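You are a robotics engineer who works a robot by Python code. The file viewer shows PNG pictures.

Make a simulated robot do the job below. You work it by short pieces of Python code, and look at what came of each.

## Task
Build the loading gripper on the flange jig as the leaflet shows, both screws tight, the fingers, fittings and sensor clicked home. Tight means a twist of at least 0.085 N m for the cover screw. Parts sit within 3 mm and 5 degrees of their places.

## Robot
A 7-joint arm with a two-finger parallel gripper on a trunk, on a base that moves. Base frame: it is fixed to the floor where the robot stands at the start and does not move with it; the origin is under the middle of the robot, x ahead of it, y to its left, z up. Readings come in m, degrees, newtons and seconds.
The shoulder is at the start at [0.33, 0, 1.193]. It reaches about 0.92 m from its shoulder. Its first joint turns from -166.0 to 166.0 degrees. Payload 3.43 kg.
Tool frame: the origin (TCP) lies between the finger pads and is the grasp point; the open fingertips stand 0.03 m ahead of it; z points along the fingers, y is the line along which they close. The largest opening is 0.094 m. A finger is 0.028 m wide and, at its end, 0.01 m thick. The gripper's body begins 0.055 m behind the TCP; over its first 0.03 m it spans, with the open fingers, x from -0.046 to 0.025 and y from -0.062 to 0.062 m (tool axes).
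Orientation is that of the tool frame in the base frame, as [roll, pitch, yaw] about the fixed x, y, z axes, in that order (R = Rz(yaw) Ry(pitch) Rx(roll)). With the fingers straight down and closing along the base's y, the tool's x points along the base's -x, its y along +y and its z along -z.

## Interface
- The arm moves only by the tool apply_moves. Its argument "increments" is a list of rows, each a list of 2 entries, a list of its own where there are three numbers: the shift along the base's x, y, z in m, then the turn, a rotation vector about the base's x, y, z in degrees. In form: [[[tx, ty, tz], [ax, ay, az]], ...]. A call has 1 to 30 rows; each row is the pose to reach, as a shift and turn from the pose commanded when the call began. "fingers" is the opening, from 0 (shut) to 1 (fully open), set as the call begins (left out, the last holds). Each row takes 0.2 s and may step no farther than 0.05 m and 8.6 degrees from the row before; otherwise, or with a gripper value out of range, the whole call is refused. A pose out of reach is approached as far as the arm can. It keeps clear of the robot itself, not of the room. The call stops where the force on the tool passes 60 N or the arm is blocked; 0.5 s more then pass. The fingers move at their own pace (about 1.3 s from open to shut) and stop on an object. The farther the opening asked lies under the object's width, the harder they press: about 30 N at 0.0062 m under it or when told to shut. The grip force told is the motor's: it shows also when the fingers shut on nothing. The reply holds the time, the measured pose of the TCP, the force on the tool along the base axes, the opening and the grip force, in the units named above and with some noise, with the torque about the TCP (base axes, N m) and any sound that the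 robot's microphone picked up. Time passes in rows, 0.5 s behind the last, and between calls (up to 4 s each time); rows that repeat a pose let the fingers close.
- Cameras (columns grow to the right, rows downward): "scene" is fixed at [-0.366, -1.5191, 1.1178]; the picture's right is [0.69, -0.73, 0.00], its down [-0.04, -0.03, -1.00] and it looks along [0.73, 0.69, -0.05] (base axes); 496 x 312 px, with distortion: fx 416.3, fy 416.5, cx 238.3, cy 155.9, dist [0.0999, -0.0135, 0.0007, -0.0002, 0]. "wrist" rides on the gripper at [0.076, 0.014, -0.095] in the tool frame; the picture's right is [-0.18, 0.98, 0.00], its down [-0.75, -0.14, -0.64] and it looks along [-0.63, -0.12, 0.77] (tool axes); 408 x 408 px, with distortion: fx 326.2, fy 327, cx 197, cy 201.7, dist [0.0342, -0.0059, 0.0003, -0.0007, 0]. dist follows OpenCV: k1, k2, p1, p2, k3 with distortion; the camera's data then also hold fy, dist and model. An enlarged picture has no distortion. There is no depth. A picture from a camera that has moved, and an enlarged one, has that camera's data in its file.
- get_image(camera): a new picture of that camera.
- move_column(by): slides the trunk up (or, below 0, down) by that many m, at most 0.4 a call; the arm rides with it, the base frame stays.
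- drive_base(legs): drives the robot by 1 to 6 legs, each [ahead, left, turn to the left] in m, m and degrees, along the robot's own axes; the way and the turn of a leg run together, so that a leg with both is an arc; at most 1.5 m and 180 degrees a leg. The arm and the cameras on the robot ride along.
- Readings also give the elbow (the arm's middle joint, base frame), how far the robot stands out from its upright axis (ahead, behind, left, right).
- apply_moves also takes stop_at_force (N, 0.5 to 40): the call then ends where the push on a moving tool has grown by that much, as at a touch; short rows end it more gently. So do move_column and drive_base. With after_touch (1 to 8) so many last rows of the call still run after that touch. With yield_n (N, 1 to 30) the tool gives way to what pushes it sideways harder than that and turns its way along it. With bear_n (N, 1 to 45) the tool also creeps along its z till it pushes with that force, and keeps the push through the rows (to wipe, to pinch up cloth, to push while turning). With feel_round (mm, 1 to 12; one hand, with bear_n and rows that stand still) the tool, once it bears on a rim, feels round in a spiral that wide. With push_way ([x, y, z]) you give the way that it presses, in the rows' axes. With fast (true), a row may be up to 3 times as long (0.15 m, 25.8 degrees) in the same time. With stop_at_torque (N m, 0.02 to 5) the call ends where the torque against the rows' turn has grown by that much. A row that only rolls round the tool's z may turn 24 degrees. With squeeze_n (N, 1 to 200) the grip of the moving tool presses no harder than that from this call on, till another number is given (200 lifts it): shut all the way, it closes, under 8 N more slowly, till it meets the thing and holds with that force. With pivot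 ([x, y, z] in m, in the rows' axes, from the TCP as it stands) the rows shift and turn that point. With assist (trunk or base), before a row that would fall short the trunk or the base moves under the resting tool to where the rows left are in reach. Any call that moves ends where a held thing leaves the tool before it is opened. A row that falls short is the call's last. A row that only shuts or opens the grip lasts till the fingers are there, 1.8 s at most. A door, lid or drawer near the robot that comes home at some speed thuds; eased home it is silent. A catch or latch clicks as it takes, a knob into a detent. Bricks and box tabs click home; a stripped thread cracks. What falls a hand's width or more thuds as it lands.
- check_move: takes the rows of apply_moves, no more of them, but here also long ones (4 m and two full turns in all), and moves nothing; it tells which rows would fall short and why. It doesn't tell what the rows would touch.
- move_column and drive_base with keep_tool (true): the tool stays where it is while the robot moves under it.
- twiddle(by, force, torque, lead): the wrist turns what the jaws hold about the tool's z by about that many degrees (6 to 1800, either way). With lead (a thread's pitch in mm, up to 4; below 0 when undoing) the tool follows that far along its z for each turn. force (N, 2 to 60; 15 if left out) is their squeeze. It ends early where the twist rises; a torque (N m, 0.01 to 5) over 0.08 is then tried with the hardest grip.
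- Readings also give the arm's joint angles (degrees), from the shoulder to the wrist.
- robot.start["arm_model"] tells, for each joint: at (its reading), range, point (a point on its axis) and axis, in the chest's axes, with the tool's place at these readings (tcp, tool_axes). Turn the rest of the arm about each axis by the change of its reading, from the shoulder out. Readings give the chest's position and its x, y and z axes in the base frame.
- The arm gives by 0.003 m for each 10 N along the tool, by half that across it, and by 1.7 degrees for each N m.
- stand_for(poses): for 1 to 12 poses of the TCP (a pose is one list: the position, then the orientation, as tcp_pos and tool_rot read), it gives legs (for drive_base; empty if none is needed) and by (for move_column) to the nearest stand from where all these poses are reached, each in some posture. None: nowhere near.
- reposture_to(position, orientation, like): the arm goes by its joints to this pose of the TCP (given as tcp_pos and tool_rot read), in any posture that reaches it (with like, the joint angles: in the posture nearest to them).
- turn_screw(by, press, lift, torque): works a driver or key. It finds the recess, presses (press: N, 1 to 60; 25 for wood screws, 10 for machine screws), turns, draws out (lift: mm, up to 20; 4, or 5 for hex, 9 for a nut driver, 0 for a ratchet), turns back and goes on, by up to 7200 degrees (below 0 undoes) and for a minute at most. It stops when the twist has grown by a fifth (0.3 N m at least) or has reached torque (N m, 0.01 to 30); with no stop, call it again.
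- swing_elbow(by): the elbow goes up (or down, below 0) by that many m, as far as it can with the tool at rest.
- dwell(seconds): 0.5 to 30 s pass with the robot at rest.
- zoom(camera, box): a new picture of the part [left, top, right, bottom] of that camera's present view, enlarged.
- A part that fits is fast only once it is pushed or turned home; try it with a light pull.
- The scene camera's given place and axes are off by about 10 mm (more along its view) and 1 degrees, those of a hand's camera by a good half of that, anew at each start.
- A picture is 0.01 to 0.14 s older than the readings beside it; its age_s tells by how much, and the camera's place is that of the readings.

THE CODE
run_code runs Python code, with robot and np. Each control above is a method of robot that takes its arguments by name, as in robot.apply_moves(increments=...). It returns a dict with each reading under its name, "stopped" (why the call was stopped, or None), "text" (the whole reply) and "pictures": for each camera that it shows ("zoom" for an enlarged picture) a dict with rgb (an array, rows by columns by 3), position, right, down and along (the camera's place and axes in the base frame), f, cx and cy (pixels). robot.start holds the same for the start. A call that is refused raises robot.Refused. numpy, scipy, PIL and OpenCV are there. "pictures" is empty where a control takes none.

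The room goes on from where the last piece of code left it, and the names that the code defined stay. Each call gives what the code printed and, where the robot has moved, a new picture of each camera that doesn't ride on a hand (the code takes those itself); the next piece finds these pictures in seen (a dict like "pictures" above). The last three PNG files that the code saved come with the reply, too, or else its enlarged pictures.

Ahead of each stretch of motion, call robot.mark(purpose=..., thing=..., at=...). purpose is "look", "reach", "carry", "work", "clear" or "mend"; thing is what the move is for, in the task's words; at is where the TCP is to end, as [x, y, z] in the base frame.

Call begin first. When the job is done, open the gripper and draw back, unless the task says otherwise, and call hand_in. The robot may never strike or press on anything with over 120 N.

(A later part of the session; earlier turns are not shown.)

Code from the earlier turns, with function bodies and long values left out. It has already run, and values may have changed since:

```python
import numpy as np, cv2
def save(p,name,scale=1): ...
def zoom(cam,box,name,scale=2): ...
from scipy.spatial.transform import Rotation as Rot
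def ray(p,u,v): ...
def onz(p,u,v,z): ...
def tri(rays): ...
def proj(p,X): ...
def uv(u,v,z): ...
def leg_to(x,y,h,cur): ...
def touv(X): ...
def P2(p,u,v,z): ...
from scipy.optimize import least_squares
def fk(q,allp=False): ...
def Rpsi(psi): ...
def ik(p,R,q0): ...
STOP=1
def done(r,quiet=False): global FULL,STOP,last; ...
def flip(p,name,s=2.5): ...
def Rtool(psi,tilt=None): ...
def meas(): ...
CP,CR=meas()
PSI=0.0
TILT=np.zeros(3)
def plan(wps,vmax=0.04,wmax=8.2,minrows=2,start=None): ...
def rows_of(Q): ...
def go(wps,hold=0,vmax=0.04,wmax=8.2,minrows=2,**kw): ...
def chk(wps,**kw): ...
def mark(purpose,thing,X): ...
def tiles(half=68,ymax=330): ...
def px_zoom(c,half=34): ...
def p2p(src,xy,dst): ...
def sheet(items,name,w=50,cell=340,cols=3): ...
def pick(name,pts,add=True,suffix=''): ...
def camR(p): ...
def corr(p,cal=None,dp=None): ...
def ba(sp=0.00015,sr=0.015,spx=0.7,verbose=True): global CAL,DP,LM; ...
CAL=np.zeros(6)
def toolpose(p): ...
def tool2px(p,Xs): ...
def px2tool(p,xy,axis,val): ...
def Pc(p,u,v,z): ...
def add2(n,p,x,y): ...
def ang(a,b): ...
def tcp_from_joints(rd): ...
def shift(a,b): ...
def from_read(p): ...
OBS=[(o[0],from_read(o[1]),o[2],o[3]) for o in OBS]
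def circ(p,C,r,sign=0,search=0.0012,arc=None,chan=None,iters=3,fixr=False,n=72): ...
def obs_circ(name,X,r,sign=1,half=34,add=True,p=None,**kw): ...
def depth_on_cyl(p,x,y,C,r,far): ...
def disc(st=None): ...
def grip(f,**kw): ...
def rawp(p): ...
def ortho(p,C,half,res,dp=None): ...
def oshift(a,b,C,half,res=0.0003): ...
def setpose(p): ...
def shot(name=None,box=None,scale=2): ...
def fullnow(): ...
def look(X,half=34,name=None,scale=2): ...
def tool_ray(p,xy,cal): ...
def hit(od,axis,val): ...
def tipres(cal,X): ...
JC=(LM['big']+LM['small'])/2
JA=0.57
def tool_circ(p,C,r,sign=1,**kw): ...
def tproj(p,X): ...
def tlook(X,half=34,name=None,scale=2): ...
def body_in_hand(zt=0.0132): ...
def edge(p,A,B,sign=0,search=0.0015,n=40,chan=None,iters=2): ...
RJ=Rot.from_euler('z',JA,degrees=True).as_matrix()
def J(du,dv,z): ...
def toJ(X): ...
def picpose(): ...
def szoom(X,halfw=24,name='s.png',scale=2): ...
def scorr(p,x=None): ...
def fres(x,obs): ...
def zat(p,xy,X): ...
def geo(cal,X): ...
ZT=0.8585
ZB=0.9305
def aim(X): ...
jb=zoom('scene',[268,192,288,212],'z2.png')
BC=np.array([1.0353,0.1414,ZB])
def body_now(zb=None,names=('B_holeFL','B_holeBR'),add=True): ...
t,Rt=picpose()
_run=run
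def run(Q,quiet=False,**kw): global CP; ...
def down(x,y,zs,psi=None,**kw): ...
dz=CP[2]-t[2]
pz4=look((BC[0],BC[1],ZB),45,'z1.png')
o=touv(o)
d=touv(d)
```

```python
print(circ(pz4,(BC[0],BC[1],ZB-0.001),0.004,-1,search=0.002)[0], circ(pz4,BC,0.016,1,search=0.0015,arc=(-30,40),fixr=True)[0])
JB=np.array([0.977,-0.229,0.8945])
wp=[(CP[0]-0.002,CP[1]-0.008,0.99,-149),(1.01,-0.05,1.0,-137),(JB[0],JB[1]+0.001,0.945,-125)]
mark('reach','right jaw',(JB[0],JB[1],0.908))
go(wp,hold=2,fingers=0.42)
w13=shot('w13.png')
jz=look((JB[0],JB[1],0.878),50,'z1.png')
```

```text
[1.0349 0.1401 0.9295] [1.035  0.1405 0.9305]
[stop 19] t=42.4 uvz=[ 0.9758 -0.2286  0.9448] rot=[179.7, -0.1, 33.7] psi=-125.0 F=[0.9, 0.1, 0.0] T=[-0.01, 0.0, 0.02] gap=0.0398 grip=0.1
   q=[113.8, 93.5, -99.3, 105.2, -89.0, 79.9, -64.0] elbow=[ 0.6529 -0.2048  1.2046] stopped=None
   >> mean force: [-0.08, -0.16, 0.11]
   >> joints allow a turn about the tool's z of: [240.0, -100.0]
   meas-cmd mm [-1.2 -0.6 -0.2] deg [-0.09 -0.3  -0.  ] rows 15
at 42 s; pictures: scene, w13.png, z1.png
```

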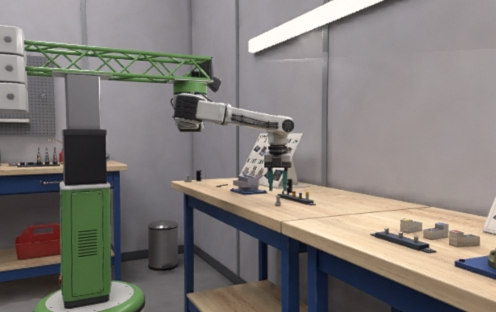

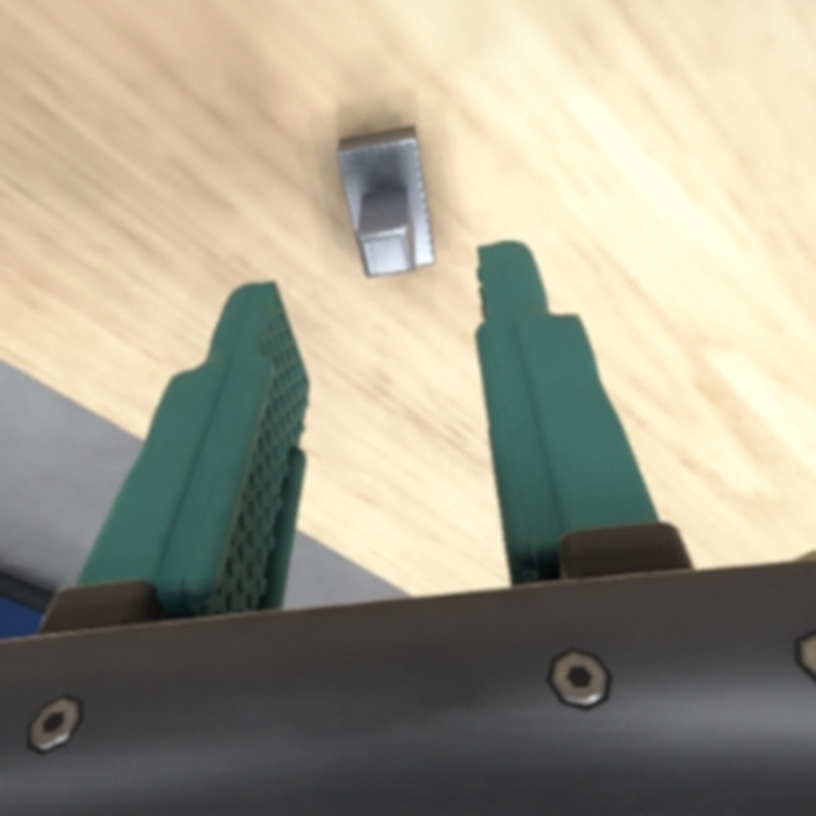

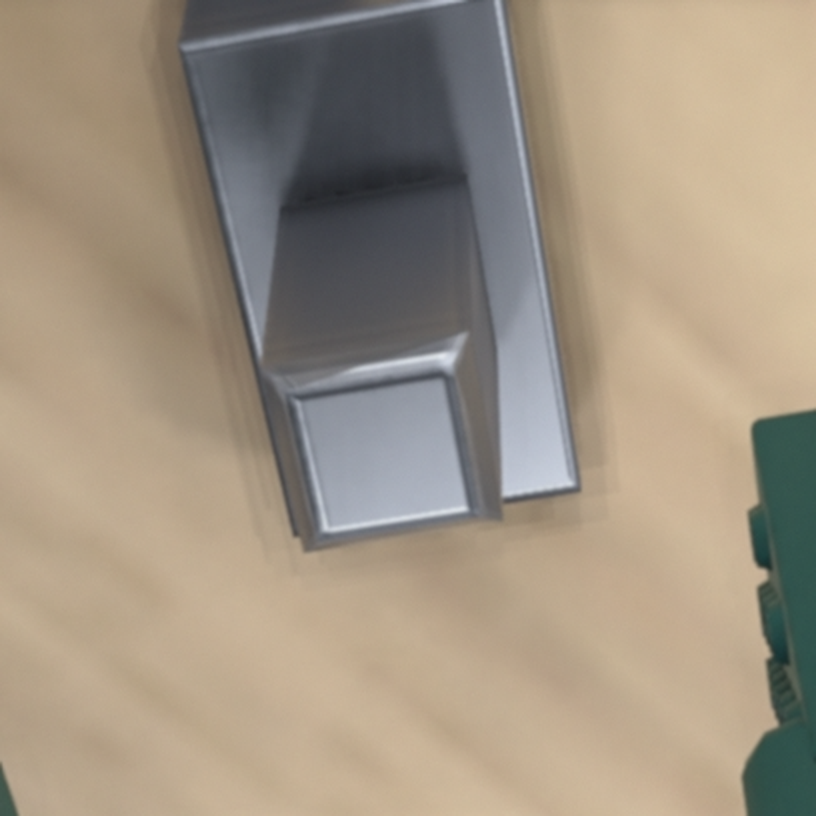

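```python
jz2=shot('z1.png',[160,55,250,145])
def quad(p,pts,z,lab=''):
    P=np.array([Pc(p,*c,z) for c in pts]); d=np.diff(np.vstack([P,P[:1]]),axis=0); print(lab,z,P.mean(0),np.round(np.degrees(np.arctan2(d[:,1],d[:,0])),1),np.round(np.linalg.norm(d,axis=1)*1000,2)); return P
for z in (0.8945,0.8955,0.8965): quad(jz,[(303,399),(444,377),(468,510),(328,530)],z,'post top')
tr=p2p(w13,(416/2,136/2),jz)*2
for z in (0.8695,0.8705): quad(jz,[(181,46),tr,(580,491),(294,536)],z,'base')
print(Pc(jz,281,208,0.8705),Pc(jz,467,174,0.8705))
X=Pc(jz,386,454,0.8955)
print([zat(jb,q,X) for q in [(497,116),(497,322)]])
```

```text
post top 0.8945 [ 0.9797 -0.2248  0.8945] [ -36.  -125.7  143.6   52.9] [8.05 8.36 8.25 8.3 ]
post top 0.8955 [ 0.9801 -0.2244  0.8955] [ -36.  -125.7  143.6   52.9] [7.99 8.3  8.19 8.24]
post top 0.8965 [ 0.9805 -0.2241  0.8965] [ -36.  -125.7  143.6   52.9] [7.93 8.24 8.13 8.18]
base 0.8695 [ 0.9796 -0.2248  0.8695] [ -33.5 -125.8  144.5   54.4] [19.99 34.47 19.85 33.77]
base 0.8705 [ 0.9799 -0.2245  0.8705] [ -33.5 -125.8  144.5   54.4] [19.87 34.26 19.73 33.57]
[ 0.9784 -0.2163  0.8705] [ 0.9881 -0.2232  0.8705]
[(np.float64(0.8936), -0.42), (np.float64(0.8692), -0.35)]
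at 42 s; pictures: z1.png
```

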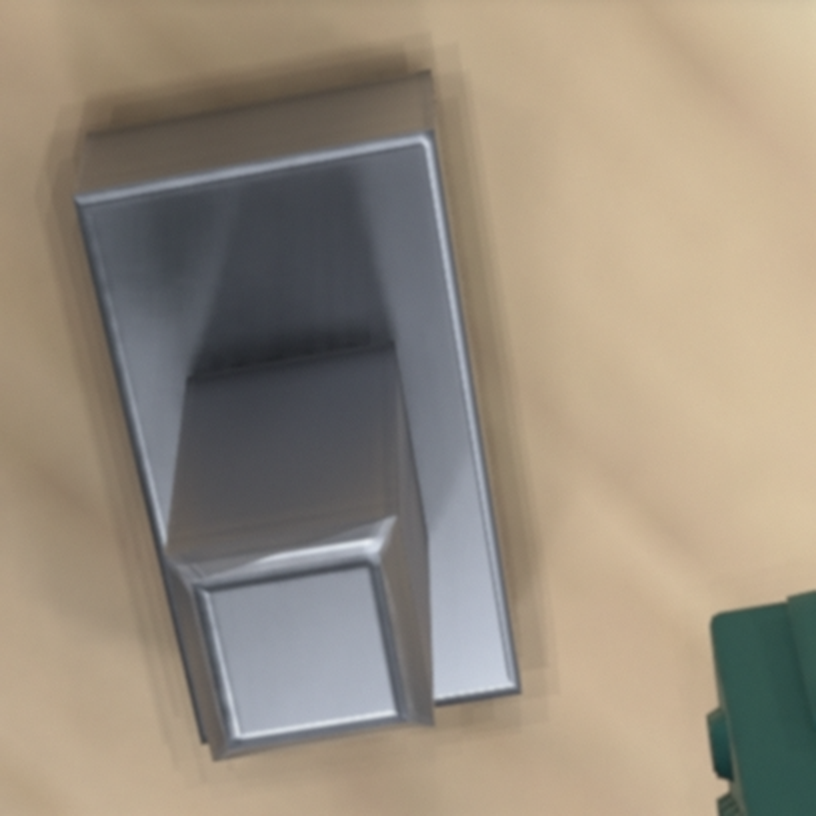

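```python
def picyaw(): 
    Rt=picpose()[1]; return np.degrees(np.arctan2(Rt[1,0],Rt[0,0]))      # heading of the tool's x
print(picyaw())
T=aim((0.9798,-0.2246,0.9075)); ps=PSI+54.3-picyaw()
mark('reach','right jaw',T)
go([(T[0],T[1],0.925,ps),(T[0],T[1],T[2],ps)],vmax=0.02,fingers=0.28)
grip(0.0)
print(picpose()[0])
jz3=tlook((0.005,0,0.035),50,'z1.png')
```

```text
55.00237484325951
[stop 20] t=43.6 uvz=[ 0.9799 -0.2249  0.9094] rot=[180.0, 0.0, 33.2] psi=-125.5 F=[0.5, 0.2, 0.4] T=[0.05, -0.01, -0.01] gap=0.0259 grip=0.0
   q=[112.8, 90.6, -102.6, 104.5, -92.6, 77.5, -62.5] elbow=[ 0.6559 -0.2078  1.1859] stopped=None
   >> joints allow a turn about the tool's z of: [240.0, -110.0]
   meas-cmd mm [-0.6 -0.6  2. ] deg [0.  0.  0.2] rows 4
[stop 21] t=44.9 uvz=[ 0.9796 -0.2237  0.9091] rot=[180.0, 0.0, 33.2] psi=-125.5 F=[0.6, 0.2, 3.6] T=[0.04, 0.01, 0.02] gap=0.0113 grip=30.5
   q=[112.7, 90.7, -102.6, 104.5, -92.5, 77.5, -62.5] elbow=[ 0.6559 -0.2078  1.1859] stopped=None
   >> mean force: [-0.11, 0.18, 0.58]
   >> joints allow a turn about the tool's z of: [240.0, -110.0]
   meas-cmd mm [-1.   0.6  1.7] deg [0.  0.  0.2] rows 1
[ 0.9799 -0.224   0.9094]
at 45 s; pictures: scene, z1.png
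```

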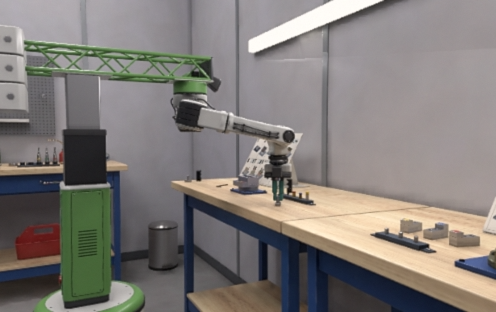

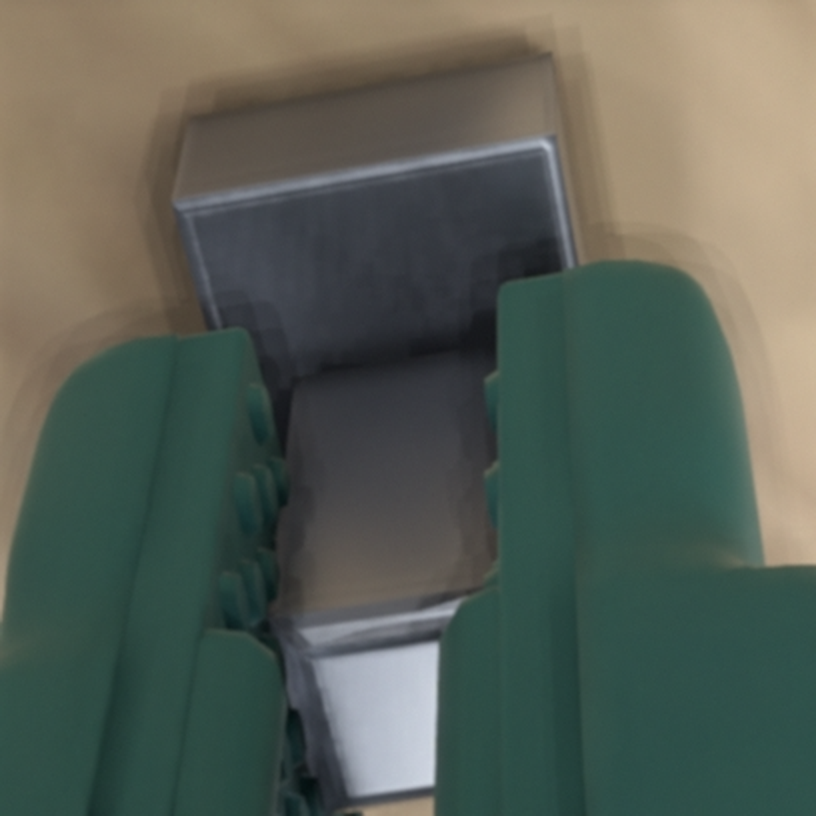

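```python
def Tz(p,x,y,z): return hit(tool_ray(p,(x/2-0.25,y/2-0.25),CAL),2,z)
a_,b_=Tz(jz3,174,204,0.0389),Tz(jz3,556,133,0.0389); print(a_*1000,b_*1000,np.linalg.norm(a_-b_),np.degrees(np.arctan2(*(b_-a_)[:2])))
print(Tz(jz3,187,119,0.0509)*1000,Tz(jz3,553,53,0.0509)*1000)
BC=np.array([1.0351,0.1410,ZB])
def Bp(du,dv,z): return np.r_[BC[:2],z]+RJ@np.array([du,dv,0])
H=Bp(0,-0.024,0.990)
wp=[(CP[0]+0.002,CP[1]+0.006,0.96,-124),(1.005,-0.05,1.005,-106),(H[0]-0.002,H[1]-0.012,1.0,-91),(H[0]+0.0005,H[1],0.989,-90+JA)]
mark('carry','right jaw',(H[0],H[1],0.969))
go(wp,hold=2,vmax=0.036)
w14=shot('w14.png'); jz4=tlook((0.005,0,0.035),50,'z1.png')
bc=body_now()
```

```text
[ 16.6231 -10.0702  38.9   ] [16.8822  9.8887 38.9   ] 0.019960579481498784 0.7439709900750066
[ 16.0463 -10.6391  50.9   ] [16.1125  9.8044 50.9   ]
[stop 22] t=48.2 uvz=[1.0356 0.1177 0.9886] rot=[179.9, 0.2, 69.0] psi=-89.7 F=[0.7, 0.0, -0.8] T=[0.0, -0.03, 0.01] gap=0.0113 grip=30.6
   q=[71.8, 100.0, -93.9, 136.5, -86.0, 80.2, -26.4] elbow=[ 0.9174 -0.1863  1.2479] stopped=None
   >> mean force: [0.23, -0.1, -1.35]
   >> joints allow a turn about the tool's z of: [200.0, -140.0]
   meas-cmd mm [-0.3  0.7 -0.4] deg [-0.2  -0.1  -0.27] rows 16
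numpy/_core/fromnumeric.py:3860: RuntimeWarning: Mean of empty slice.
  return _methods._mean(a, axis=axis, dtype=dtype,
numpy/_core/_methods.py:144: RuntimeWarning: invalid value encountered in scalar divide
  ret = ret.dtype.type(ret / rcount)
Traceback (most recent call last):
  File "code57", line 12, in <module>
    bc=body_now()
  File "code50", line 7, in body_now
    o=off[n]; X=np.r_[BC[:2],zb]+RJ@np.array(o[:3]); it,C=obs_circ(n,X,o[3],search=0.002,add=add); cs.append(C-RJ@np.array(o[:3]))
                                                          ~~~~~~~~^^^^^^^^^^^^^^^^^^^^^^^^^^^^^^^
  File "code32", line 30, in obs_circ
    C,rr,e=circ(p,X,r,sign,**kw); xy=proj(corr(p),uv(*C))[0]
           ~~~~^^^^^^^^^^^^^^^^^
  File "code32", line 22, in circ
    x=np.linalg.lstsq(A*ww[:,None],e*ww,rcond=None)[0]; res=e-A@x
      ~~~~~~~~~~~~~~~^^^^^^^^^^^^^^^^^^^^^^^^^^^^^^
numpy.linalg.LinAlgError: SVD did not converge in Linear Least Squares
at 48 s; pictures: scene, w14.png, z1.png
```

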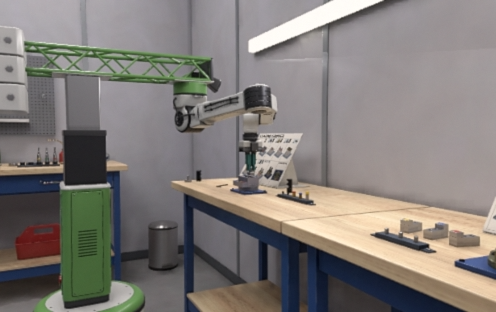

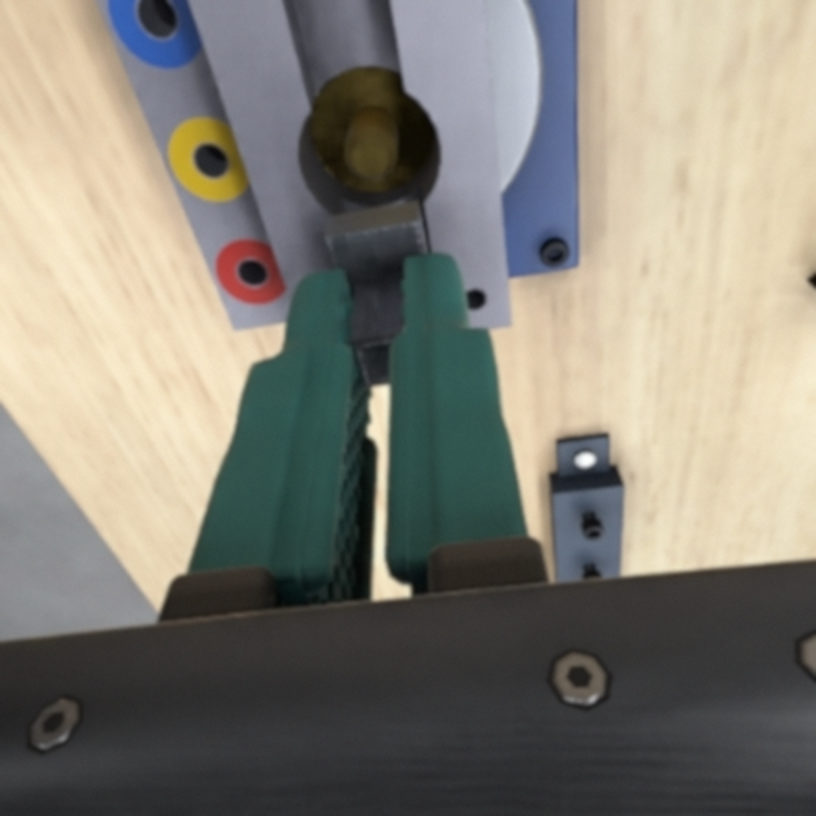

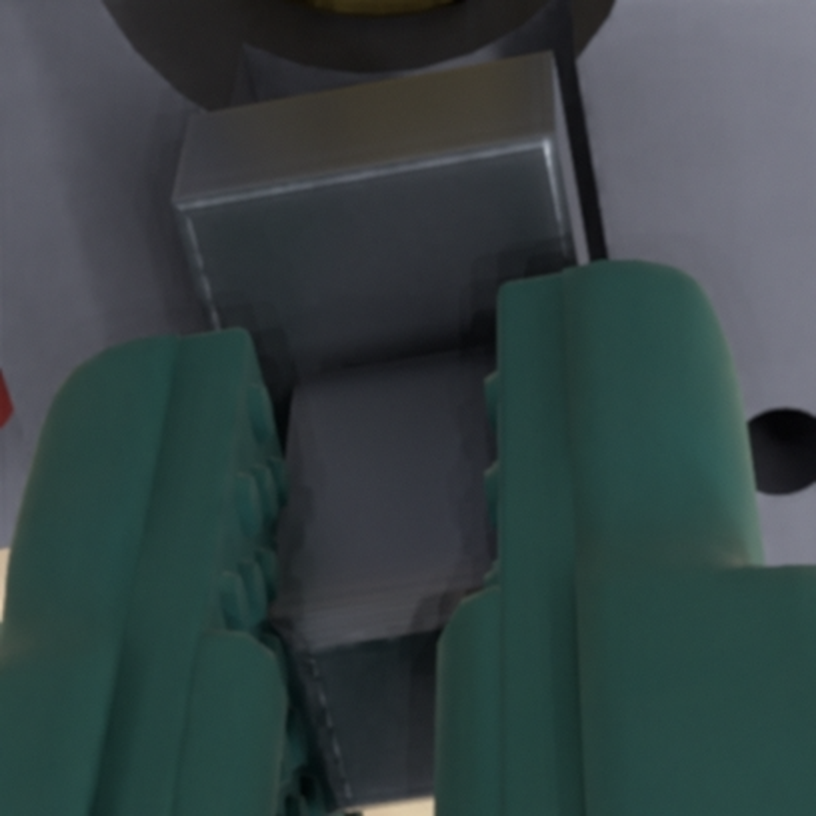

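```python
FEAT={'B_holeFL':(-0.019,0.04,0,0.0032),'B_holeBR':(0.019,-0.04,0,0.0032),'B_portB':(-0.042,0.032,-0.02,0.0042),'B_portR':(-0.042,-0.032,-0.02,0.0042),'B_portY':(-0.042,0,-0.02,0.0042)}
def locate(names,add=True,freez=True,sz=0.0007,feat=None,C0=None,a0=None,show=None):
    feat=FEAT if feat is None else feat; C0=BC if C0 is None else C0; a0=JA if a0 is None else a0
    R0=Rot.from_euler('z',a0,degrees=True).as_matrix(); its=[]
    for n in names:
        o=feat[n]; X=C0+R0@np.array(o[:3]); it,C=obs_circ(n,X,o[3],search=0.0018,add=add,**(o[4] if len(o)>4 else {})); its.append(it)
    def f(x):
        R=Rot.from_euler('z',a0+x[3],degrees=True).as_matrix()
        return np.concatenate([(proj(corr(it[1]),uv(*(C0+x[:3]*1e-3+R@np.array(feat[it[0]][:3]))))[0]-it[2])/0.7 for it in its]+[[x[2]*1e-3/sz,x[3]/0.3]])
    s=least_squares(f,np.zeros(4)); c=C0+s.x[:3]*1e-3
    print('  located',c,'yaw',round(a0+s.x[3],2),'res px',np.round(s.fun[:-2]*0.7,1))
    if show: sheet(its,show,cell=256,cols=4)
    return c,a0+s.x[3]
bc,ba_=locate(['B_portB','B_portY','B_portR'])
print('bore',circ(look(bc,50),bc,0.016,1,search=0.001,arc=(-30,30),fixr=True))
t,Rt=picpose(); jw=t+Rt@np.array([-0.0004,-0.0002,0.0509]); want=bc+RJ@np.array([0,-0.024,0])
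print('jaw bottom',jw,'delta',(want-jw)*1000,'yaw',picyaw())
rk22=shot('z1.png',[258,210,334,286+6])
```

```text
B_portB: [0.9933 0.1726 0.9105] d=[0.56 0.02] r=4.19 e=0.013
  B_portY: [0.9936 0.1407 0.9105] d=[0.48 0.14] r=4.19 e=0.011
  B_portR: [0.9939 0.1088 0.9105] d=[0.43 0.25] r=4.17 e=0.009
  located [1.0354 0.1409 0.9299] yaw 0.46 res px [-0.1 -0.1  0.1 -0.   0.   0.1]
bore (array([1.0354, 0.1408, 0.9299]), 0.016, np.float64(2.4080214843713966e-05))
jaw bottom [1.0351 0.116  0.9377] delta [ 0.5829  0.8813 -7.8021] yaw 90.32593151021032
at 48 s; pictures: z1.png
```

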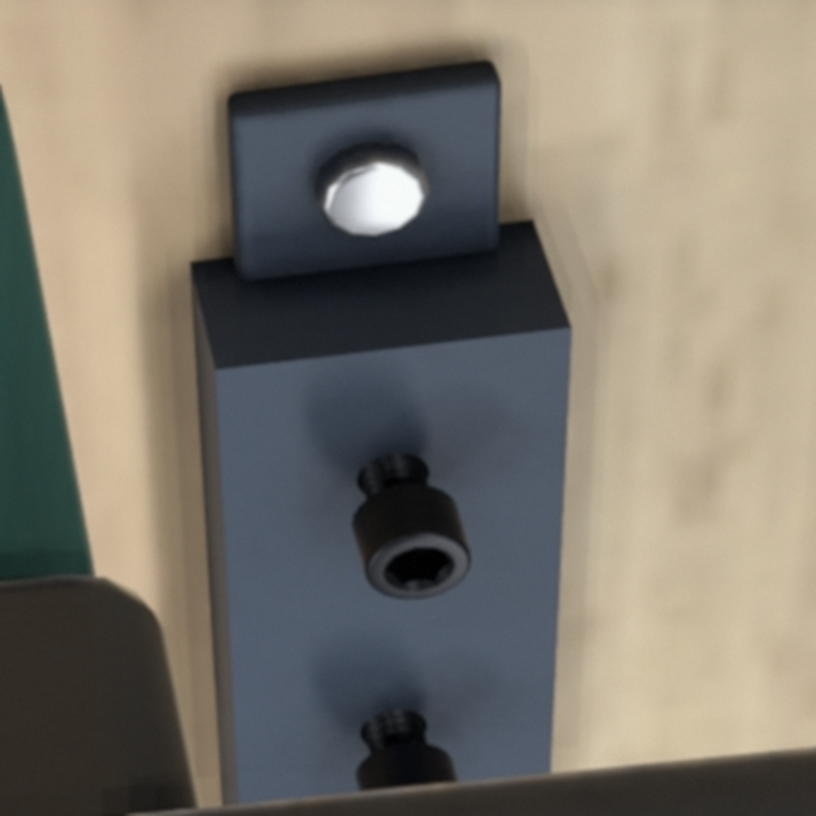

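```python
z0=CP[2]
mark('carry','right jaw',(CP[0],CP[1],z0-0.0203))
r=down(CP[0]+0.00055,CP[1]+0.0008,z0-np.array([0.003,0.006,0.009,0.013,0.017,0.020,0.022,0.0235]),psi=PSI+0.15,stop_at_force=4)
print(picpose()[0], t[2]-picpose()[0][2])
jz5=tlook((0.005,0,0.035),60,'z1.png')
```

```text
[stop 23] t=50.5 uvz=[1.0356 0.1176 0.9687] rot=[180.0, 0.2, 69.6] psi=-89.1 F=[0.1, -0.8, -0.7] T=[-0.01, 0.02, 0.0] gap=0.0113 grip=30.2
   q=[70.8, 98.3, -97.1, 136.3, -89.4, 79.3, -26.0] elbow=[ 0.9201 -0.1866  1.2361] stopped=stopped in row 8: the force on the tool changed by as much as was asked; the commanded pose now lies on the row's line, as far along as the tool got
   >> joints allow a turn about the tool's z of: [200.0, -140.0]
   >> stopped in row 8: the force on the tool changed by as much as was asked; the commanded pose now lies on the row's line, as far along as the tool got
   meas-cmd mm [-0.8 -0.2  3.2] deg [-0.2  -0.    0.18] rows 8
[1.0362 0.118  0.9686] 0.02003542983340878
at 50 s; pictures: scene, z1.png
```

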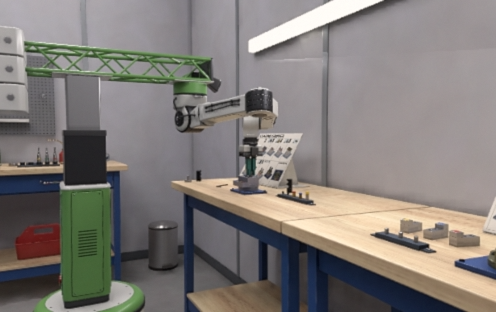

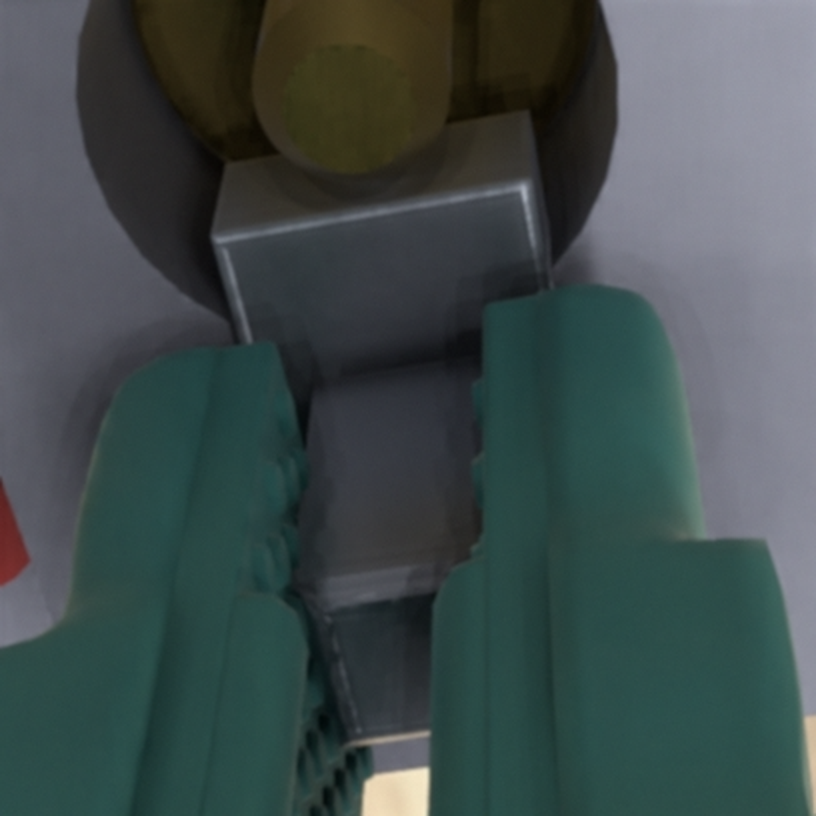

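```python
def release(f,dz=0.0,n=2):
    return run([[CP[0],CP[1],CP[2]+dz,PSI,*TILT]]*n,fingers=f)
mark('clear','right jaw',(CP[0],CP[1],1.0))
release(0.40)
JAa=np.array([0.914,0.6585,0.8945])
wp=[(CP[0]-0.001,CP[1]+0.004,1.0,PSI+1),(0.99,0.40,1.01,-62),(JAa[0]+0.003,JAa[1]-0.02,0.98,-37),(JAa[0],JAa[1],0.95,-35)]
mark('reach','left jaw',(JAa[0],JAa[1],0.908))
chk(wp)
go(wp,hold=2)
w15=shot('w15.png')
jz=look((JAa[0],JAa[1],0.875),55,'z1.png')
```

```text
[stop 24] t=51.5 uvz=[1.0357 0.1176 0.9683] rot=[180.0, 0.2, 69.6] psi=-89.1 F=[-0.8, -1.3, 0.4] T=[0.01, 0.01, 0.0] gap=0.0372 grip=0.0
   q=[70.8, 98.3, -97.1, 136.2, -89.4, 79.3, -26.1] elbow=[ 0.9201 -0.1866  1.2361] stopped=None
   >> mean force: [-0.27, 0.38, 0.17]
   >> joints allow a turn about the tool's z of: [200.0, -140.0]
   meas-cmd mm [-0.6 -0.2 -0.8] deg [-0.2  -0.    0.18] rows 2
17 rows: every row is in reach
[stop 25] t=55.5 uvz=[0.9137 0.66   0.9498] rot=[179.9, 0.1, 123.7] psi=-35.0 F=[-0.4, -0.4, 0.3] T=[0.01, 0.06, 0.02] gap=0.0372 grip=0.1
   q=[-30.9, 94.1, -100.2, 83.3, -84.8, 80.5, -31.5] elbow=[1.0651 0.3695 1.2062] stopped=None
   >> mean force: [0.3, -0.01, -0.11]
   >> joints allow a turn about the tool's z of: [200.0, -140.0]
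   meas-cmd mm [-0.3  1.5 -0.2] deg [ 0.02 -0.14  0.  ] rows 19
at 56 s; pictures: scene, w15.png, z1.png
```

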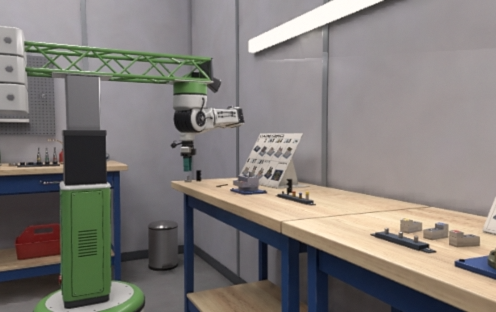

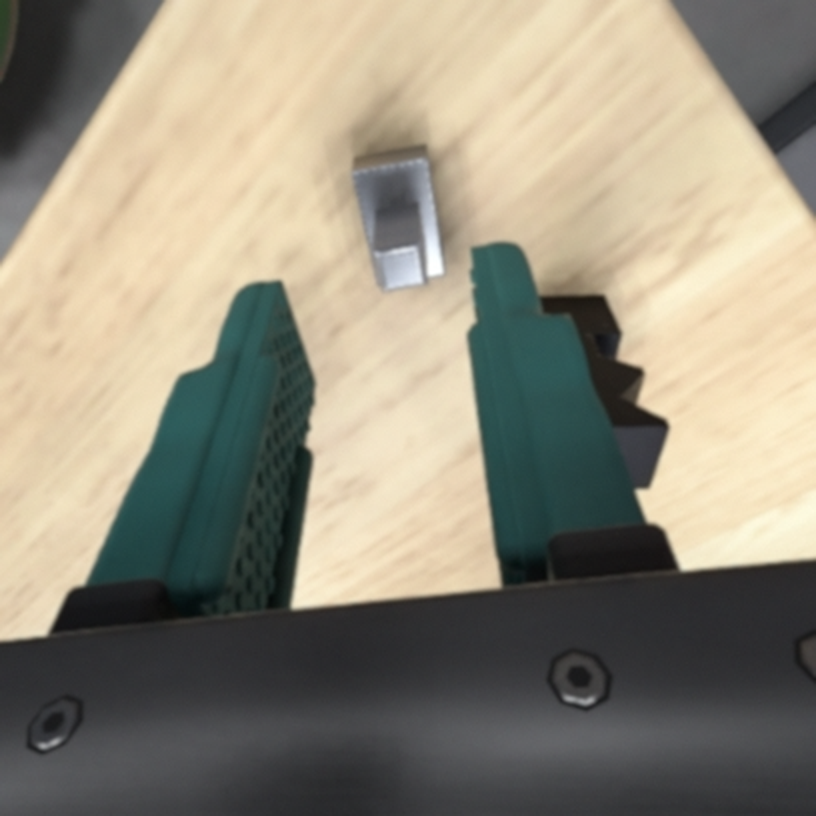

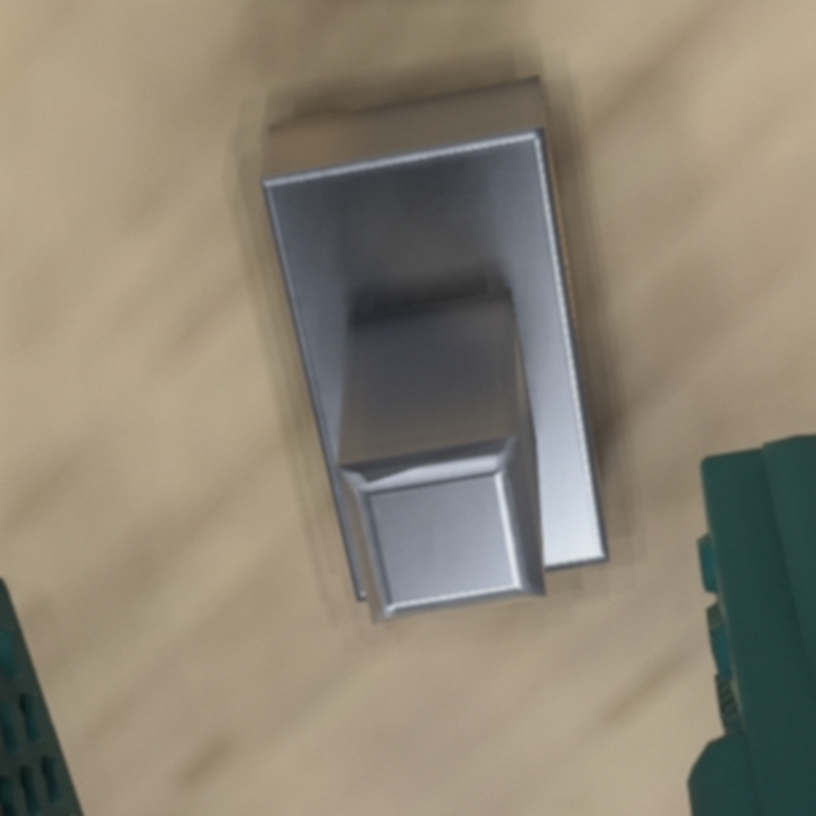

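```python
P=quad(jz,[(262,182),(544,127),(609,561),(357,602)],0.8703,'base')
d=P[0]+P[1]-P[2]-P[3]; a=np.degrees(np.arctan2(d[1],d[0])); print(a,picyaw())
fA25=shot(None,[265,140,375,250])
c=P.mean(0); T=aim((c[0],c[1],0.9068)); ps=PSI+a-picyaw()
mark('reach','left jaw',T)
go([(T[0],T[1],0.925,ps),(T[0],T[1],T[2],ps)],vmax=0.02,fingers=0.28)
grip(0.0)
tg=picpose()[0]; print(tg)
jz3=tlook((0.005,0,0.035),50,'z1.png')
save(fA25,'z2.png',2)
```

```text
base 0.8703 [0.916  0.6602 0.8703] [  55.5  -35.3 -125.   144.7] [19.91 33.83 19.92 33.66]
144.68872578188248 144.97632647801274
[stop 26] t=56.8 uvz=[0.9164 0.6596 0.9064] rot=[180.0, 0.2, 123.6] psi=-35.1 F=[-0.4, 0.6, 0.4] T=[0.01, 0.01, -0.02] gap=0.026 grip=0.1
   q=[-31.4, 90.6, -102.9, 81.8, -87.6, 77.5, -32.1] elbow=[1.0658 0.3765 1.1851] stopped=None
   >> joints allow a turn about the tool's z of: [200.0, -140.0]
   meas-cmd mm [-0.7  0.1 -0.7] deg [-0.12 -0.16  0.19] rows 5
[stop 27] t=57.8 uvz=[0.9165 0.6598 0.906 ] rot=[180.0, 0.2, 123.6] psi=-35.1 F=[0.5, 0.0, 0.1] T=[0.01, -0.02, -0.01] gap=0.0112 grip=29.4
   q=[-31.4, 90.6, -102.9, 81.7, -87.7, 77.5, -32.1] elbow=[1.0658 0.3765 1.1851] stopped=None
   >> mean force: [0.04, -0.02, 0.08]
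   >> joints allow a turn about the tool's z of: [200.0, -140.0]
   meas-cmd mm [-0.6  0.3 -1.1] deg [-0.12 -0.16  0.19] rows 1
[0.9157 0.6593 0.9064]
at 58 s; pictures: scene, z1.png, z2.png
```

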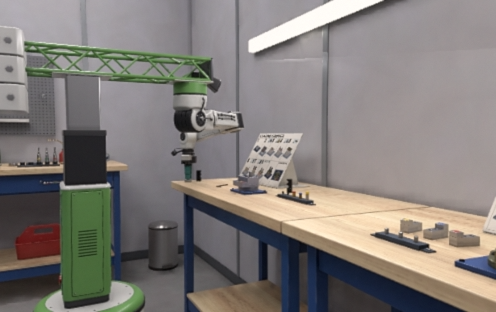

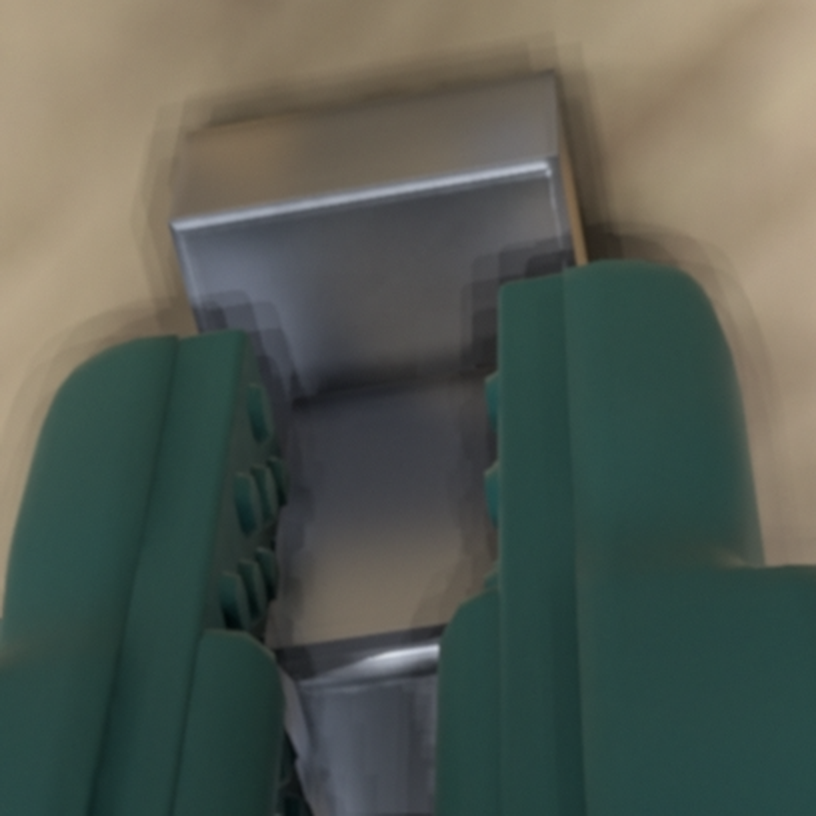

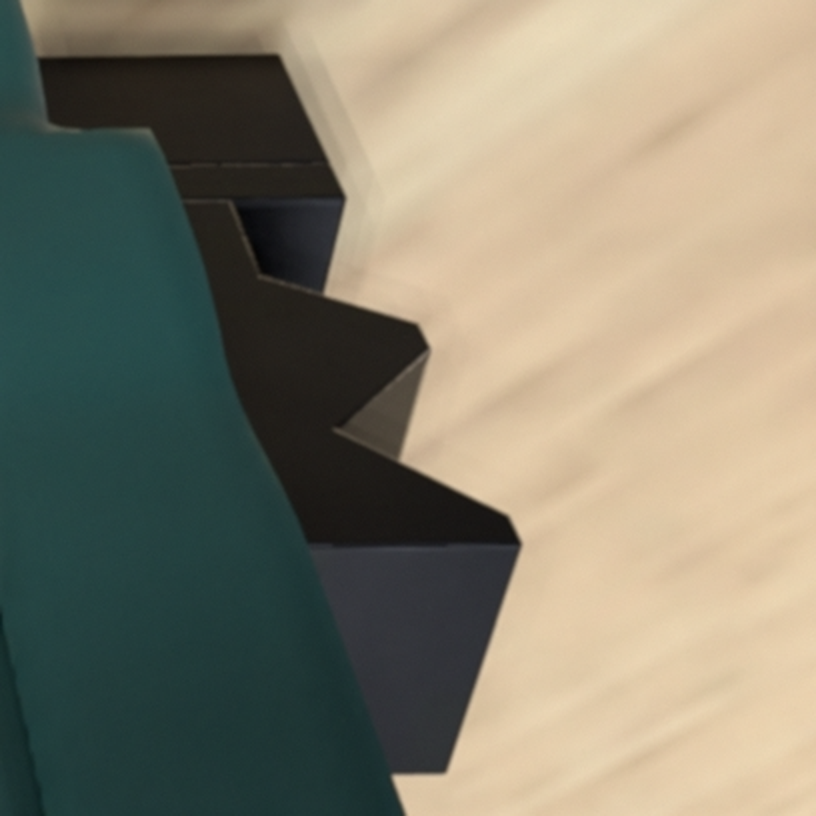

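```python
a_,b_=Tz(jz3,171,224,0.0361),Tz(jz3,558,157,0.0361); print(a_*1000,b_*1000,np.linalg.norm(a_-b_))
jin=(a_+b_)/2+[-0.0168,0,0.012]; print(jin)
H=Bp(0,0.024,0.987)
wp=[(CP[0],CP[1]-0.006,0.965,PSI),(0.95,0.50,1.005,-55),(H[0]-0.003,H[1]+0.02,1.0,-88),(H[0]+0.0005,H[1],0.986,-90+JA)]
mark('carry','left jaw',(H[0],H[1],0.966))
go(wp,hold=2,vmax=0.038)
w14=shot('w14.png'); jz4=tlook((0.005,0,0.035),50,'z1.png')
bc,_=locate(['B_holeFL','B_holeBR','B_portB','B_portY'])
t,Rt=picpose(); jw=t+Rt@jin; want=bc+RJ@np.array([0,0.024,0])
print('jaw bottom',jw,'delta',(want-jw)*1000,'yaw',picyaw())
```

```text
[16.8392 -9.9005 36.1   ] [16.8619  9.9378 36.1   ] 0.019838283788826853
[0.0001 0.     0.0481]
[stop 28] t=61.9 uvz=[1.0348 0.1658 0.985 ] rot=[-179.9, 0.0, 69.4] psi=-89.3 F=[0.0, 0.5, -2.3] T=[0.02, 0.0, -0.01] gap=0.0112 grip=29.3
   q=[61.3, 101.7, -95.7, 136.6, -85.9, 77.8, -16.3] elbow=[ 0.9751 -0.1507  1.2571] stopped=None
   >> mean force: [-0.1, 0.1, -1.18]
   >> joints allow a turn about the tool's z of: [190.0, -150.0]
   meas-cmd mm [-0.6  0.8 -1. ] deg [-0.    0.1   0.13] rows 20
  B_holeFL: [1.0156 0.181  0.9305] d=[-0.11  0.2 ] r=3.19 e=0.008
  B_holeBR: [1.0557 0.1018 0.9305] d=[1.16 0.64] r=3.34 e=0.247
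  B_portB: [0.9927 0.1728 0.9105] d=[-0.08  0.22] r=4.20 e=0.015
  B_portY: [0.9931 0.1409 0.9105] d=[-0.02  0.35] r=4.19 e=0.009
  located [1.0356 0.1419 0.9311] yaw 1.2 res px [-1.  -2.8 -2.2  1.2 -0.1  0.4  3.5  2. ]
jaw bottom [1.0351 0.1651 0.9368] delta [ 0.2637  0.7704 -5.6867] yaw 90.62043992302917
at 62 s; pictures: scene, w14.png, z1.png
```

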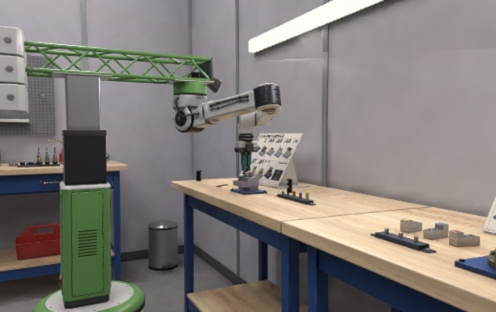

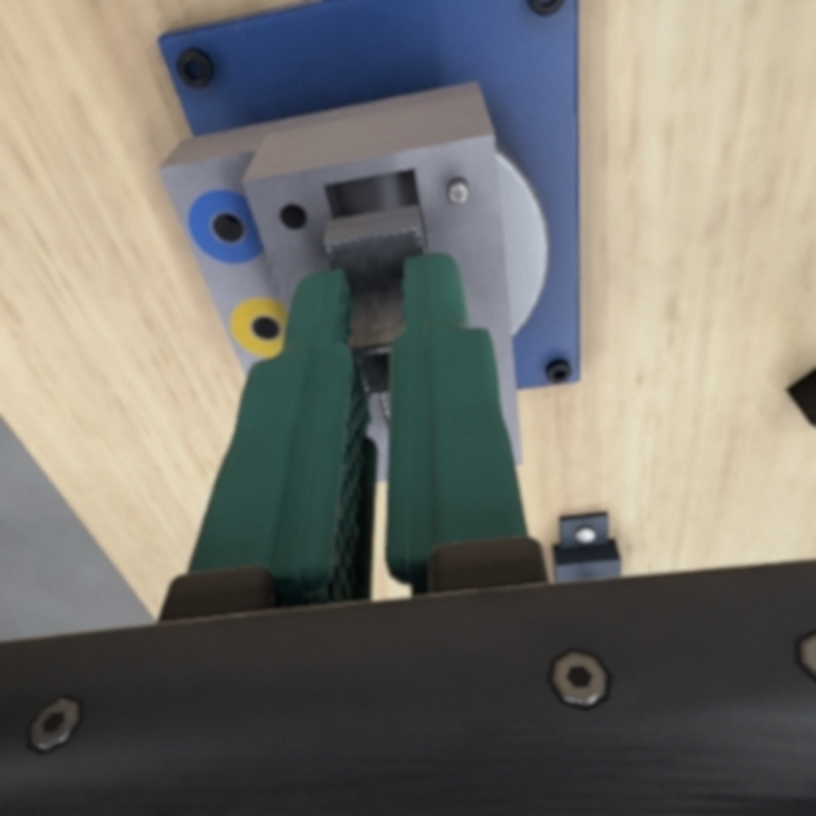

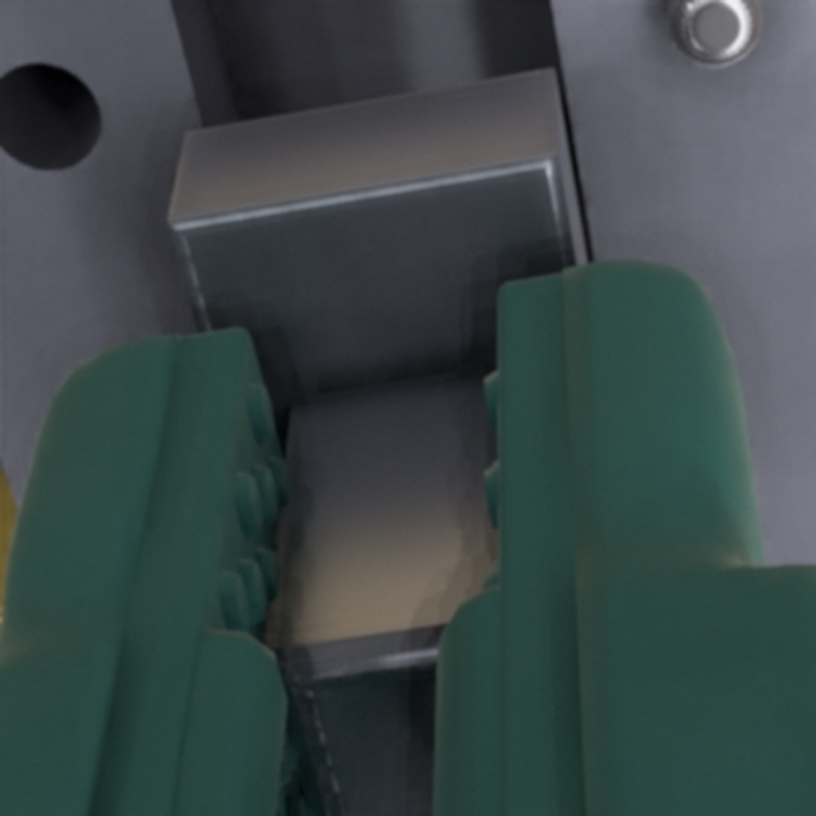

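```python
OBS=[o for o in OBS if not(o[0]=='B_holeBR' and o[1]['stop']==STOP)]
bc,_=locate(['B_holeFL','B_portB','B_portY'],add=False)
want=bc+RJ@np.array([0,0.024,0]); d=want-jw; print(d*1000)
z0=CP[2]; dep=-d[2]+0.0125
mark('carry','left jaw',(CP[0],CP[1],z0-dep))
r=down(CP[0]+d[0],CP[1]+d[1],z0-np.array([0.003,0.006,0.009,0.013,dep-0.002,dep,dep+0.002,dep+0.0035]),stop_at_force=4)
print(picpose()[0], t[2]-picpose()[0][2],dep)
jz5=tlook((0.005,0,0.035),60,'z1.png')
```

```text
B_holeFL: [1.0156 0.181  0.9305] d=[-0.11  0.2 ] r=3.19 e=0.008
  B_portB: [0.9927 0.1728 0.9105] d=[-0.08  0.22] r=4.20 e=0.016
  B_portY: [0.9931 0.1409 0.9105] d=[-0.02  0.35] r=4.19 e=0.007
  located [1.0349 0.141  0.93  ] yaw 0.58 res px [-0.1 -0.3  0.2 -0.  -0.2  0.4]
[-0.4264 -0.0929 -6.7743]
[stop 29] t=64.0 uvz=[1.0351 0.1661 0.9671] rot=[-179.9, 0.1, 69.4] psi=-89.3 F=[0.0, 0.4, -1.5] T=[0.0, 0.01, 0.01] gap=0.0112 grip=30.3
   q=[60.5, 100.1, -98.6, 136.6, -89.1, 77.0, -15.4] elbow=[ 0.9777 -0.1501  1.2462] stopped=stopped in row 8: the force on the tool changed by as much as was asked; the commanded pose now lies on the row's line, as far along as the tool got
   >> joints allow a turn about the tool's z of: [180.0, -150.0]
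   >> stopped in row 8: the force on the tool changed by as much as was asked; the commanded pose now lies on the row's line, as far along as the tool got
   meas-cmd mm [0.1 1.2 3.9] deg [-0.1   0.1   0.13] rows 8
[1.035  0.1653 0.9667] 0.01823332318021742 0.01927427946699971
at 64 s; pictures: scene, z1.png
```

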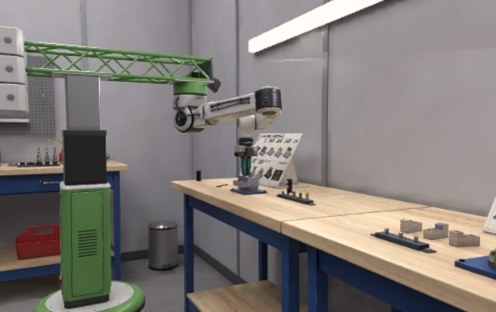

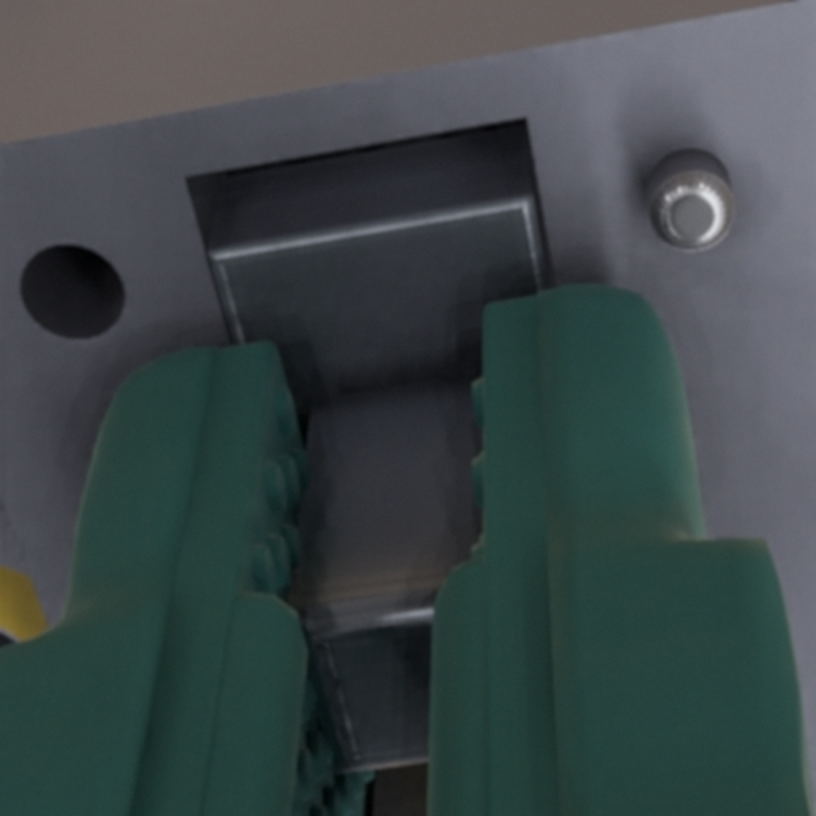

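```python
mark('clear','left jaw',(CP[0],CP[1],1.0))
release(0.42)
jl=look(Bp(0,0.024,0.94),70,'z1.png')
CV=np.array([1.138,0.3615,0.8763])
wp=[(CP[0]+0.002,CP[1]+0.004,0.998,PSI),(1.09,0.28,0.995,PSI),(CV[0],CV[1],0.935,PSI)]
mark('reach','cover',(CV[0],CV[1],0.90))
go(wp,hold=2,fingers=0.78,vmax=0.035)
w16=shot('w16.png')
s=szoom((CV[0],CV[1],0.875),24,'s.png')
```

```text
[stop 30] t=65.2 uvz=[1.0353 0.1661 0.9667] rot=[-179.9, 0.1, 69.4] psi=-89.3 F=[-0.3, -0.3, 0.3] T=[0.0, -0.01, 0.01] gap=0.039 grip=0.1
   q=[60.5, 100.1, -98.6, 136.5, -89.1, 77.0, -15.4] elbow=[ 0.9808 -0.1518  1.2456] stopped=None
   >> mean force: [0.28, 0.12, -0.23]
   >> joints allow a turn about the tool's z of: [180.0, -150.0]
   meas-cmd mm [ 0.3  1.2 -1.4] deg [-0.1   0.1   0.13] rows 2
[stop 31] t=67.6 uvz=[1.1381 0.3604 0.9323] rot=[-179.8, 0.1, 69.4] psi=-89.3 F=[0.0, 0.0, -0.2] T=[0.01, -0.01, -0.01] gap=0.0732 grip=0.0
   q=[22.8, 95.4, -102.6, 106.0, -88.1, 76.6, -8.2] elbow=[1.1237 0.0369 1.2168] stopped=None
   >> mean force: [0.21, 0.15, -0.33]
   >> joints allow a turn about the tool's z of: [180.0, -160.0]
   meas-cmd mm [ 0.1 -1.1 -2.7] deg [-0.1   0.2   0.13] rows 12
at 68 s; pictures: scene, z1.png, w16.png, s.png
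```

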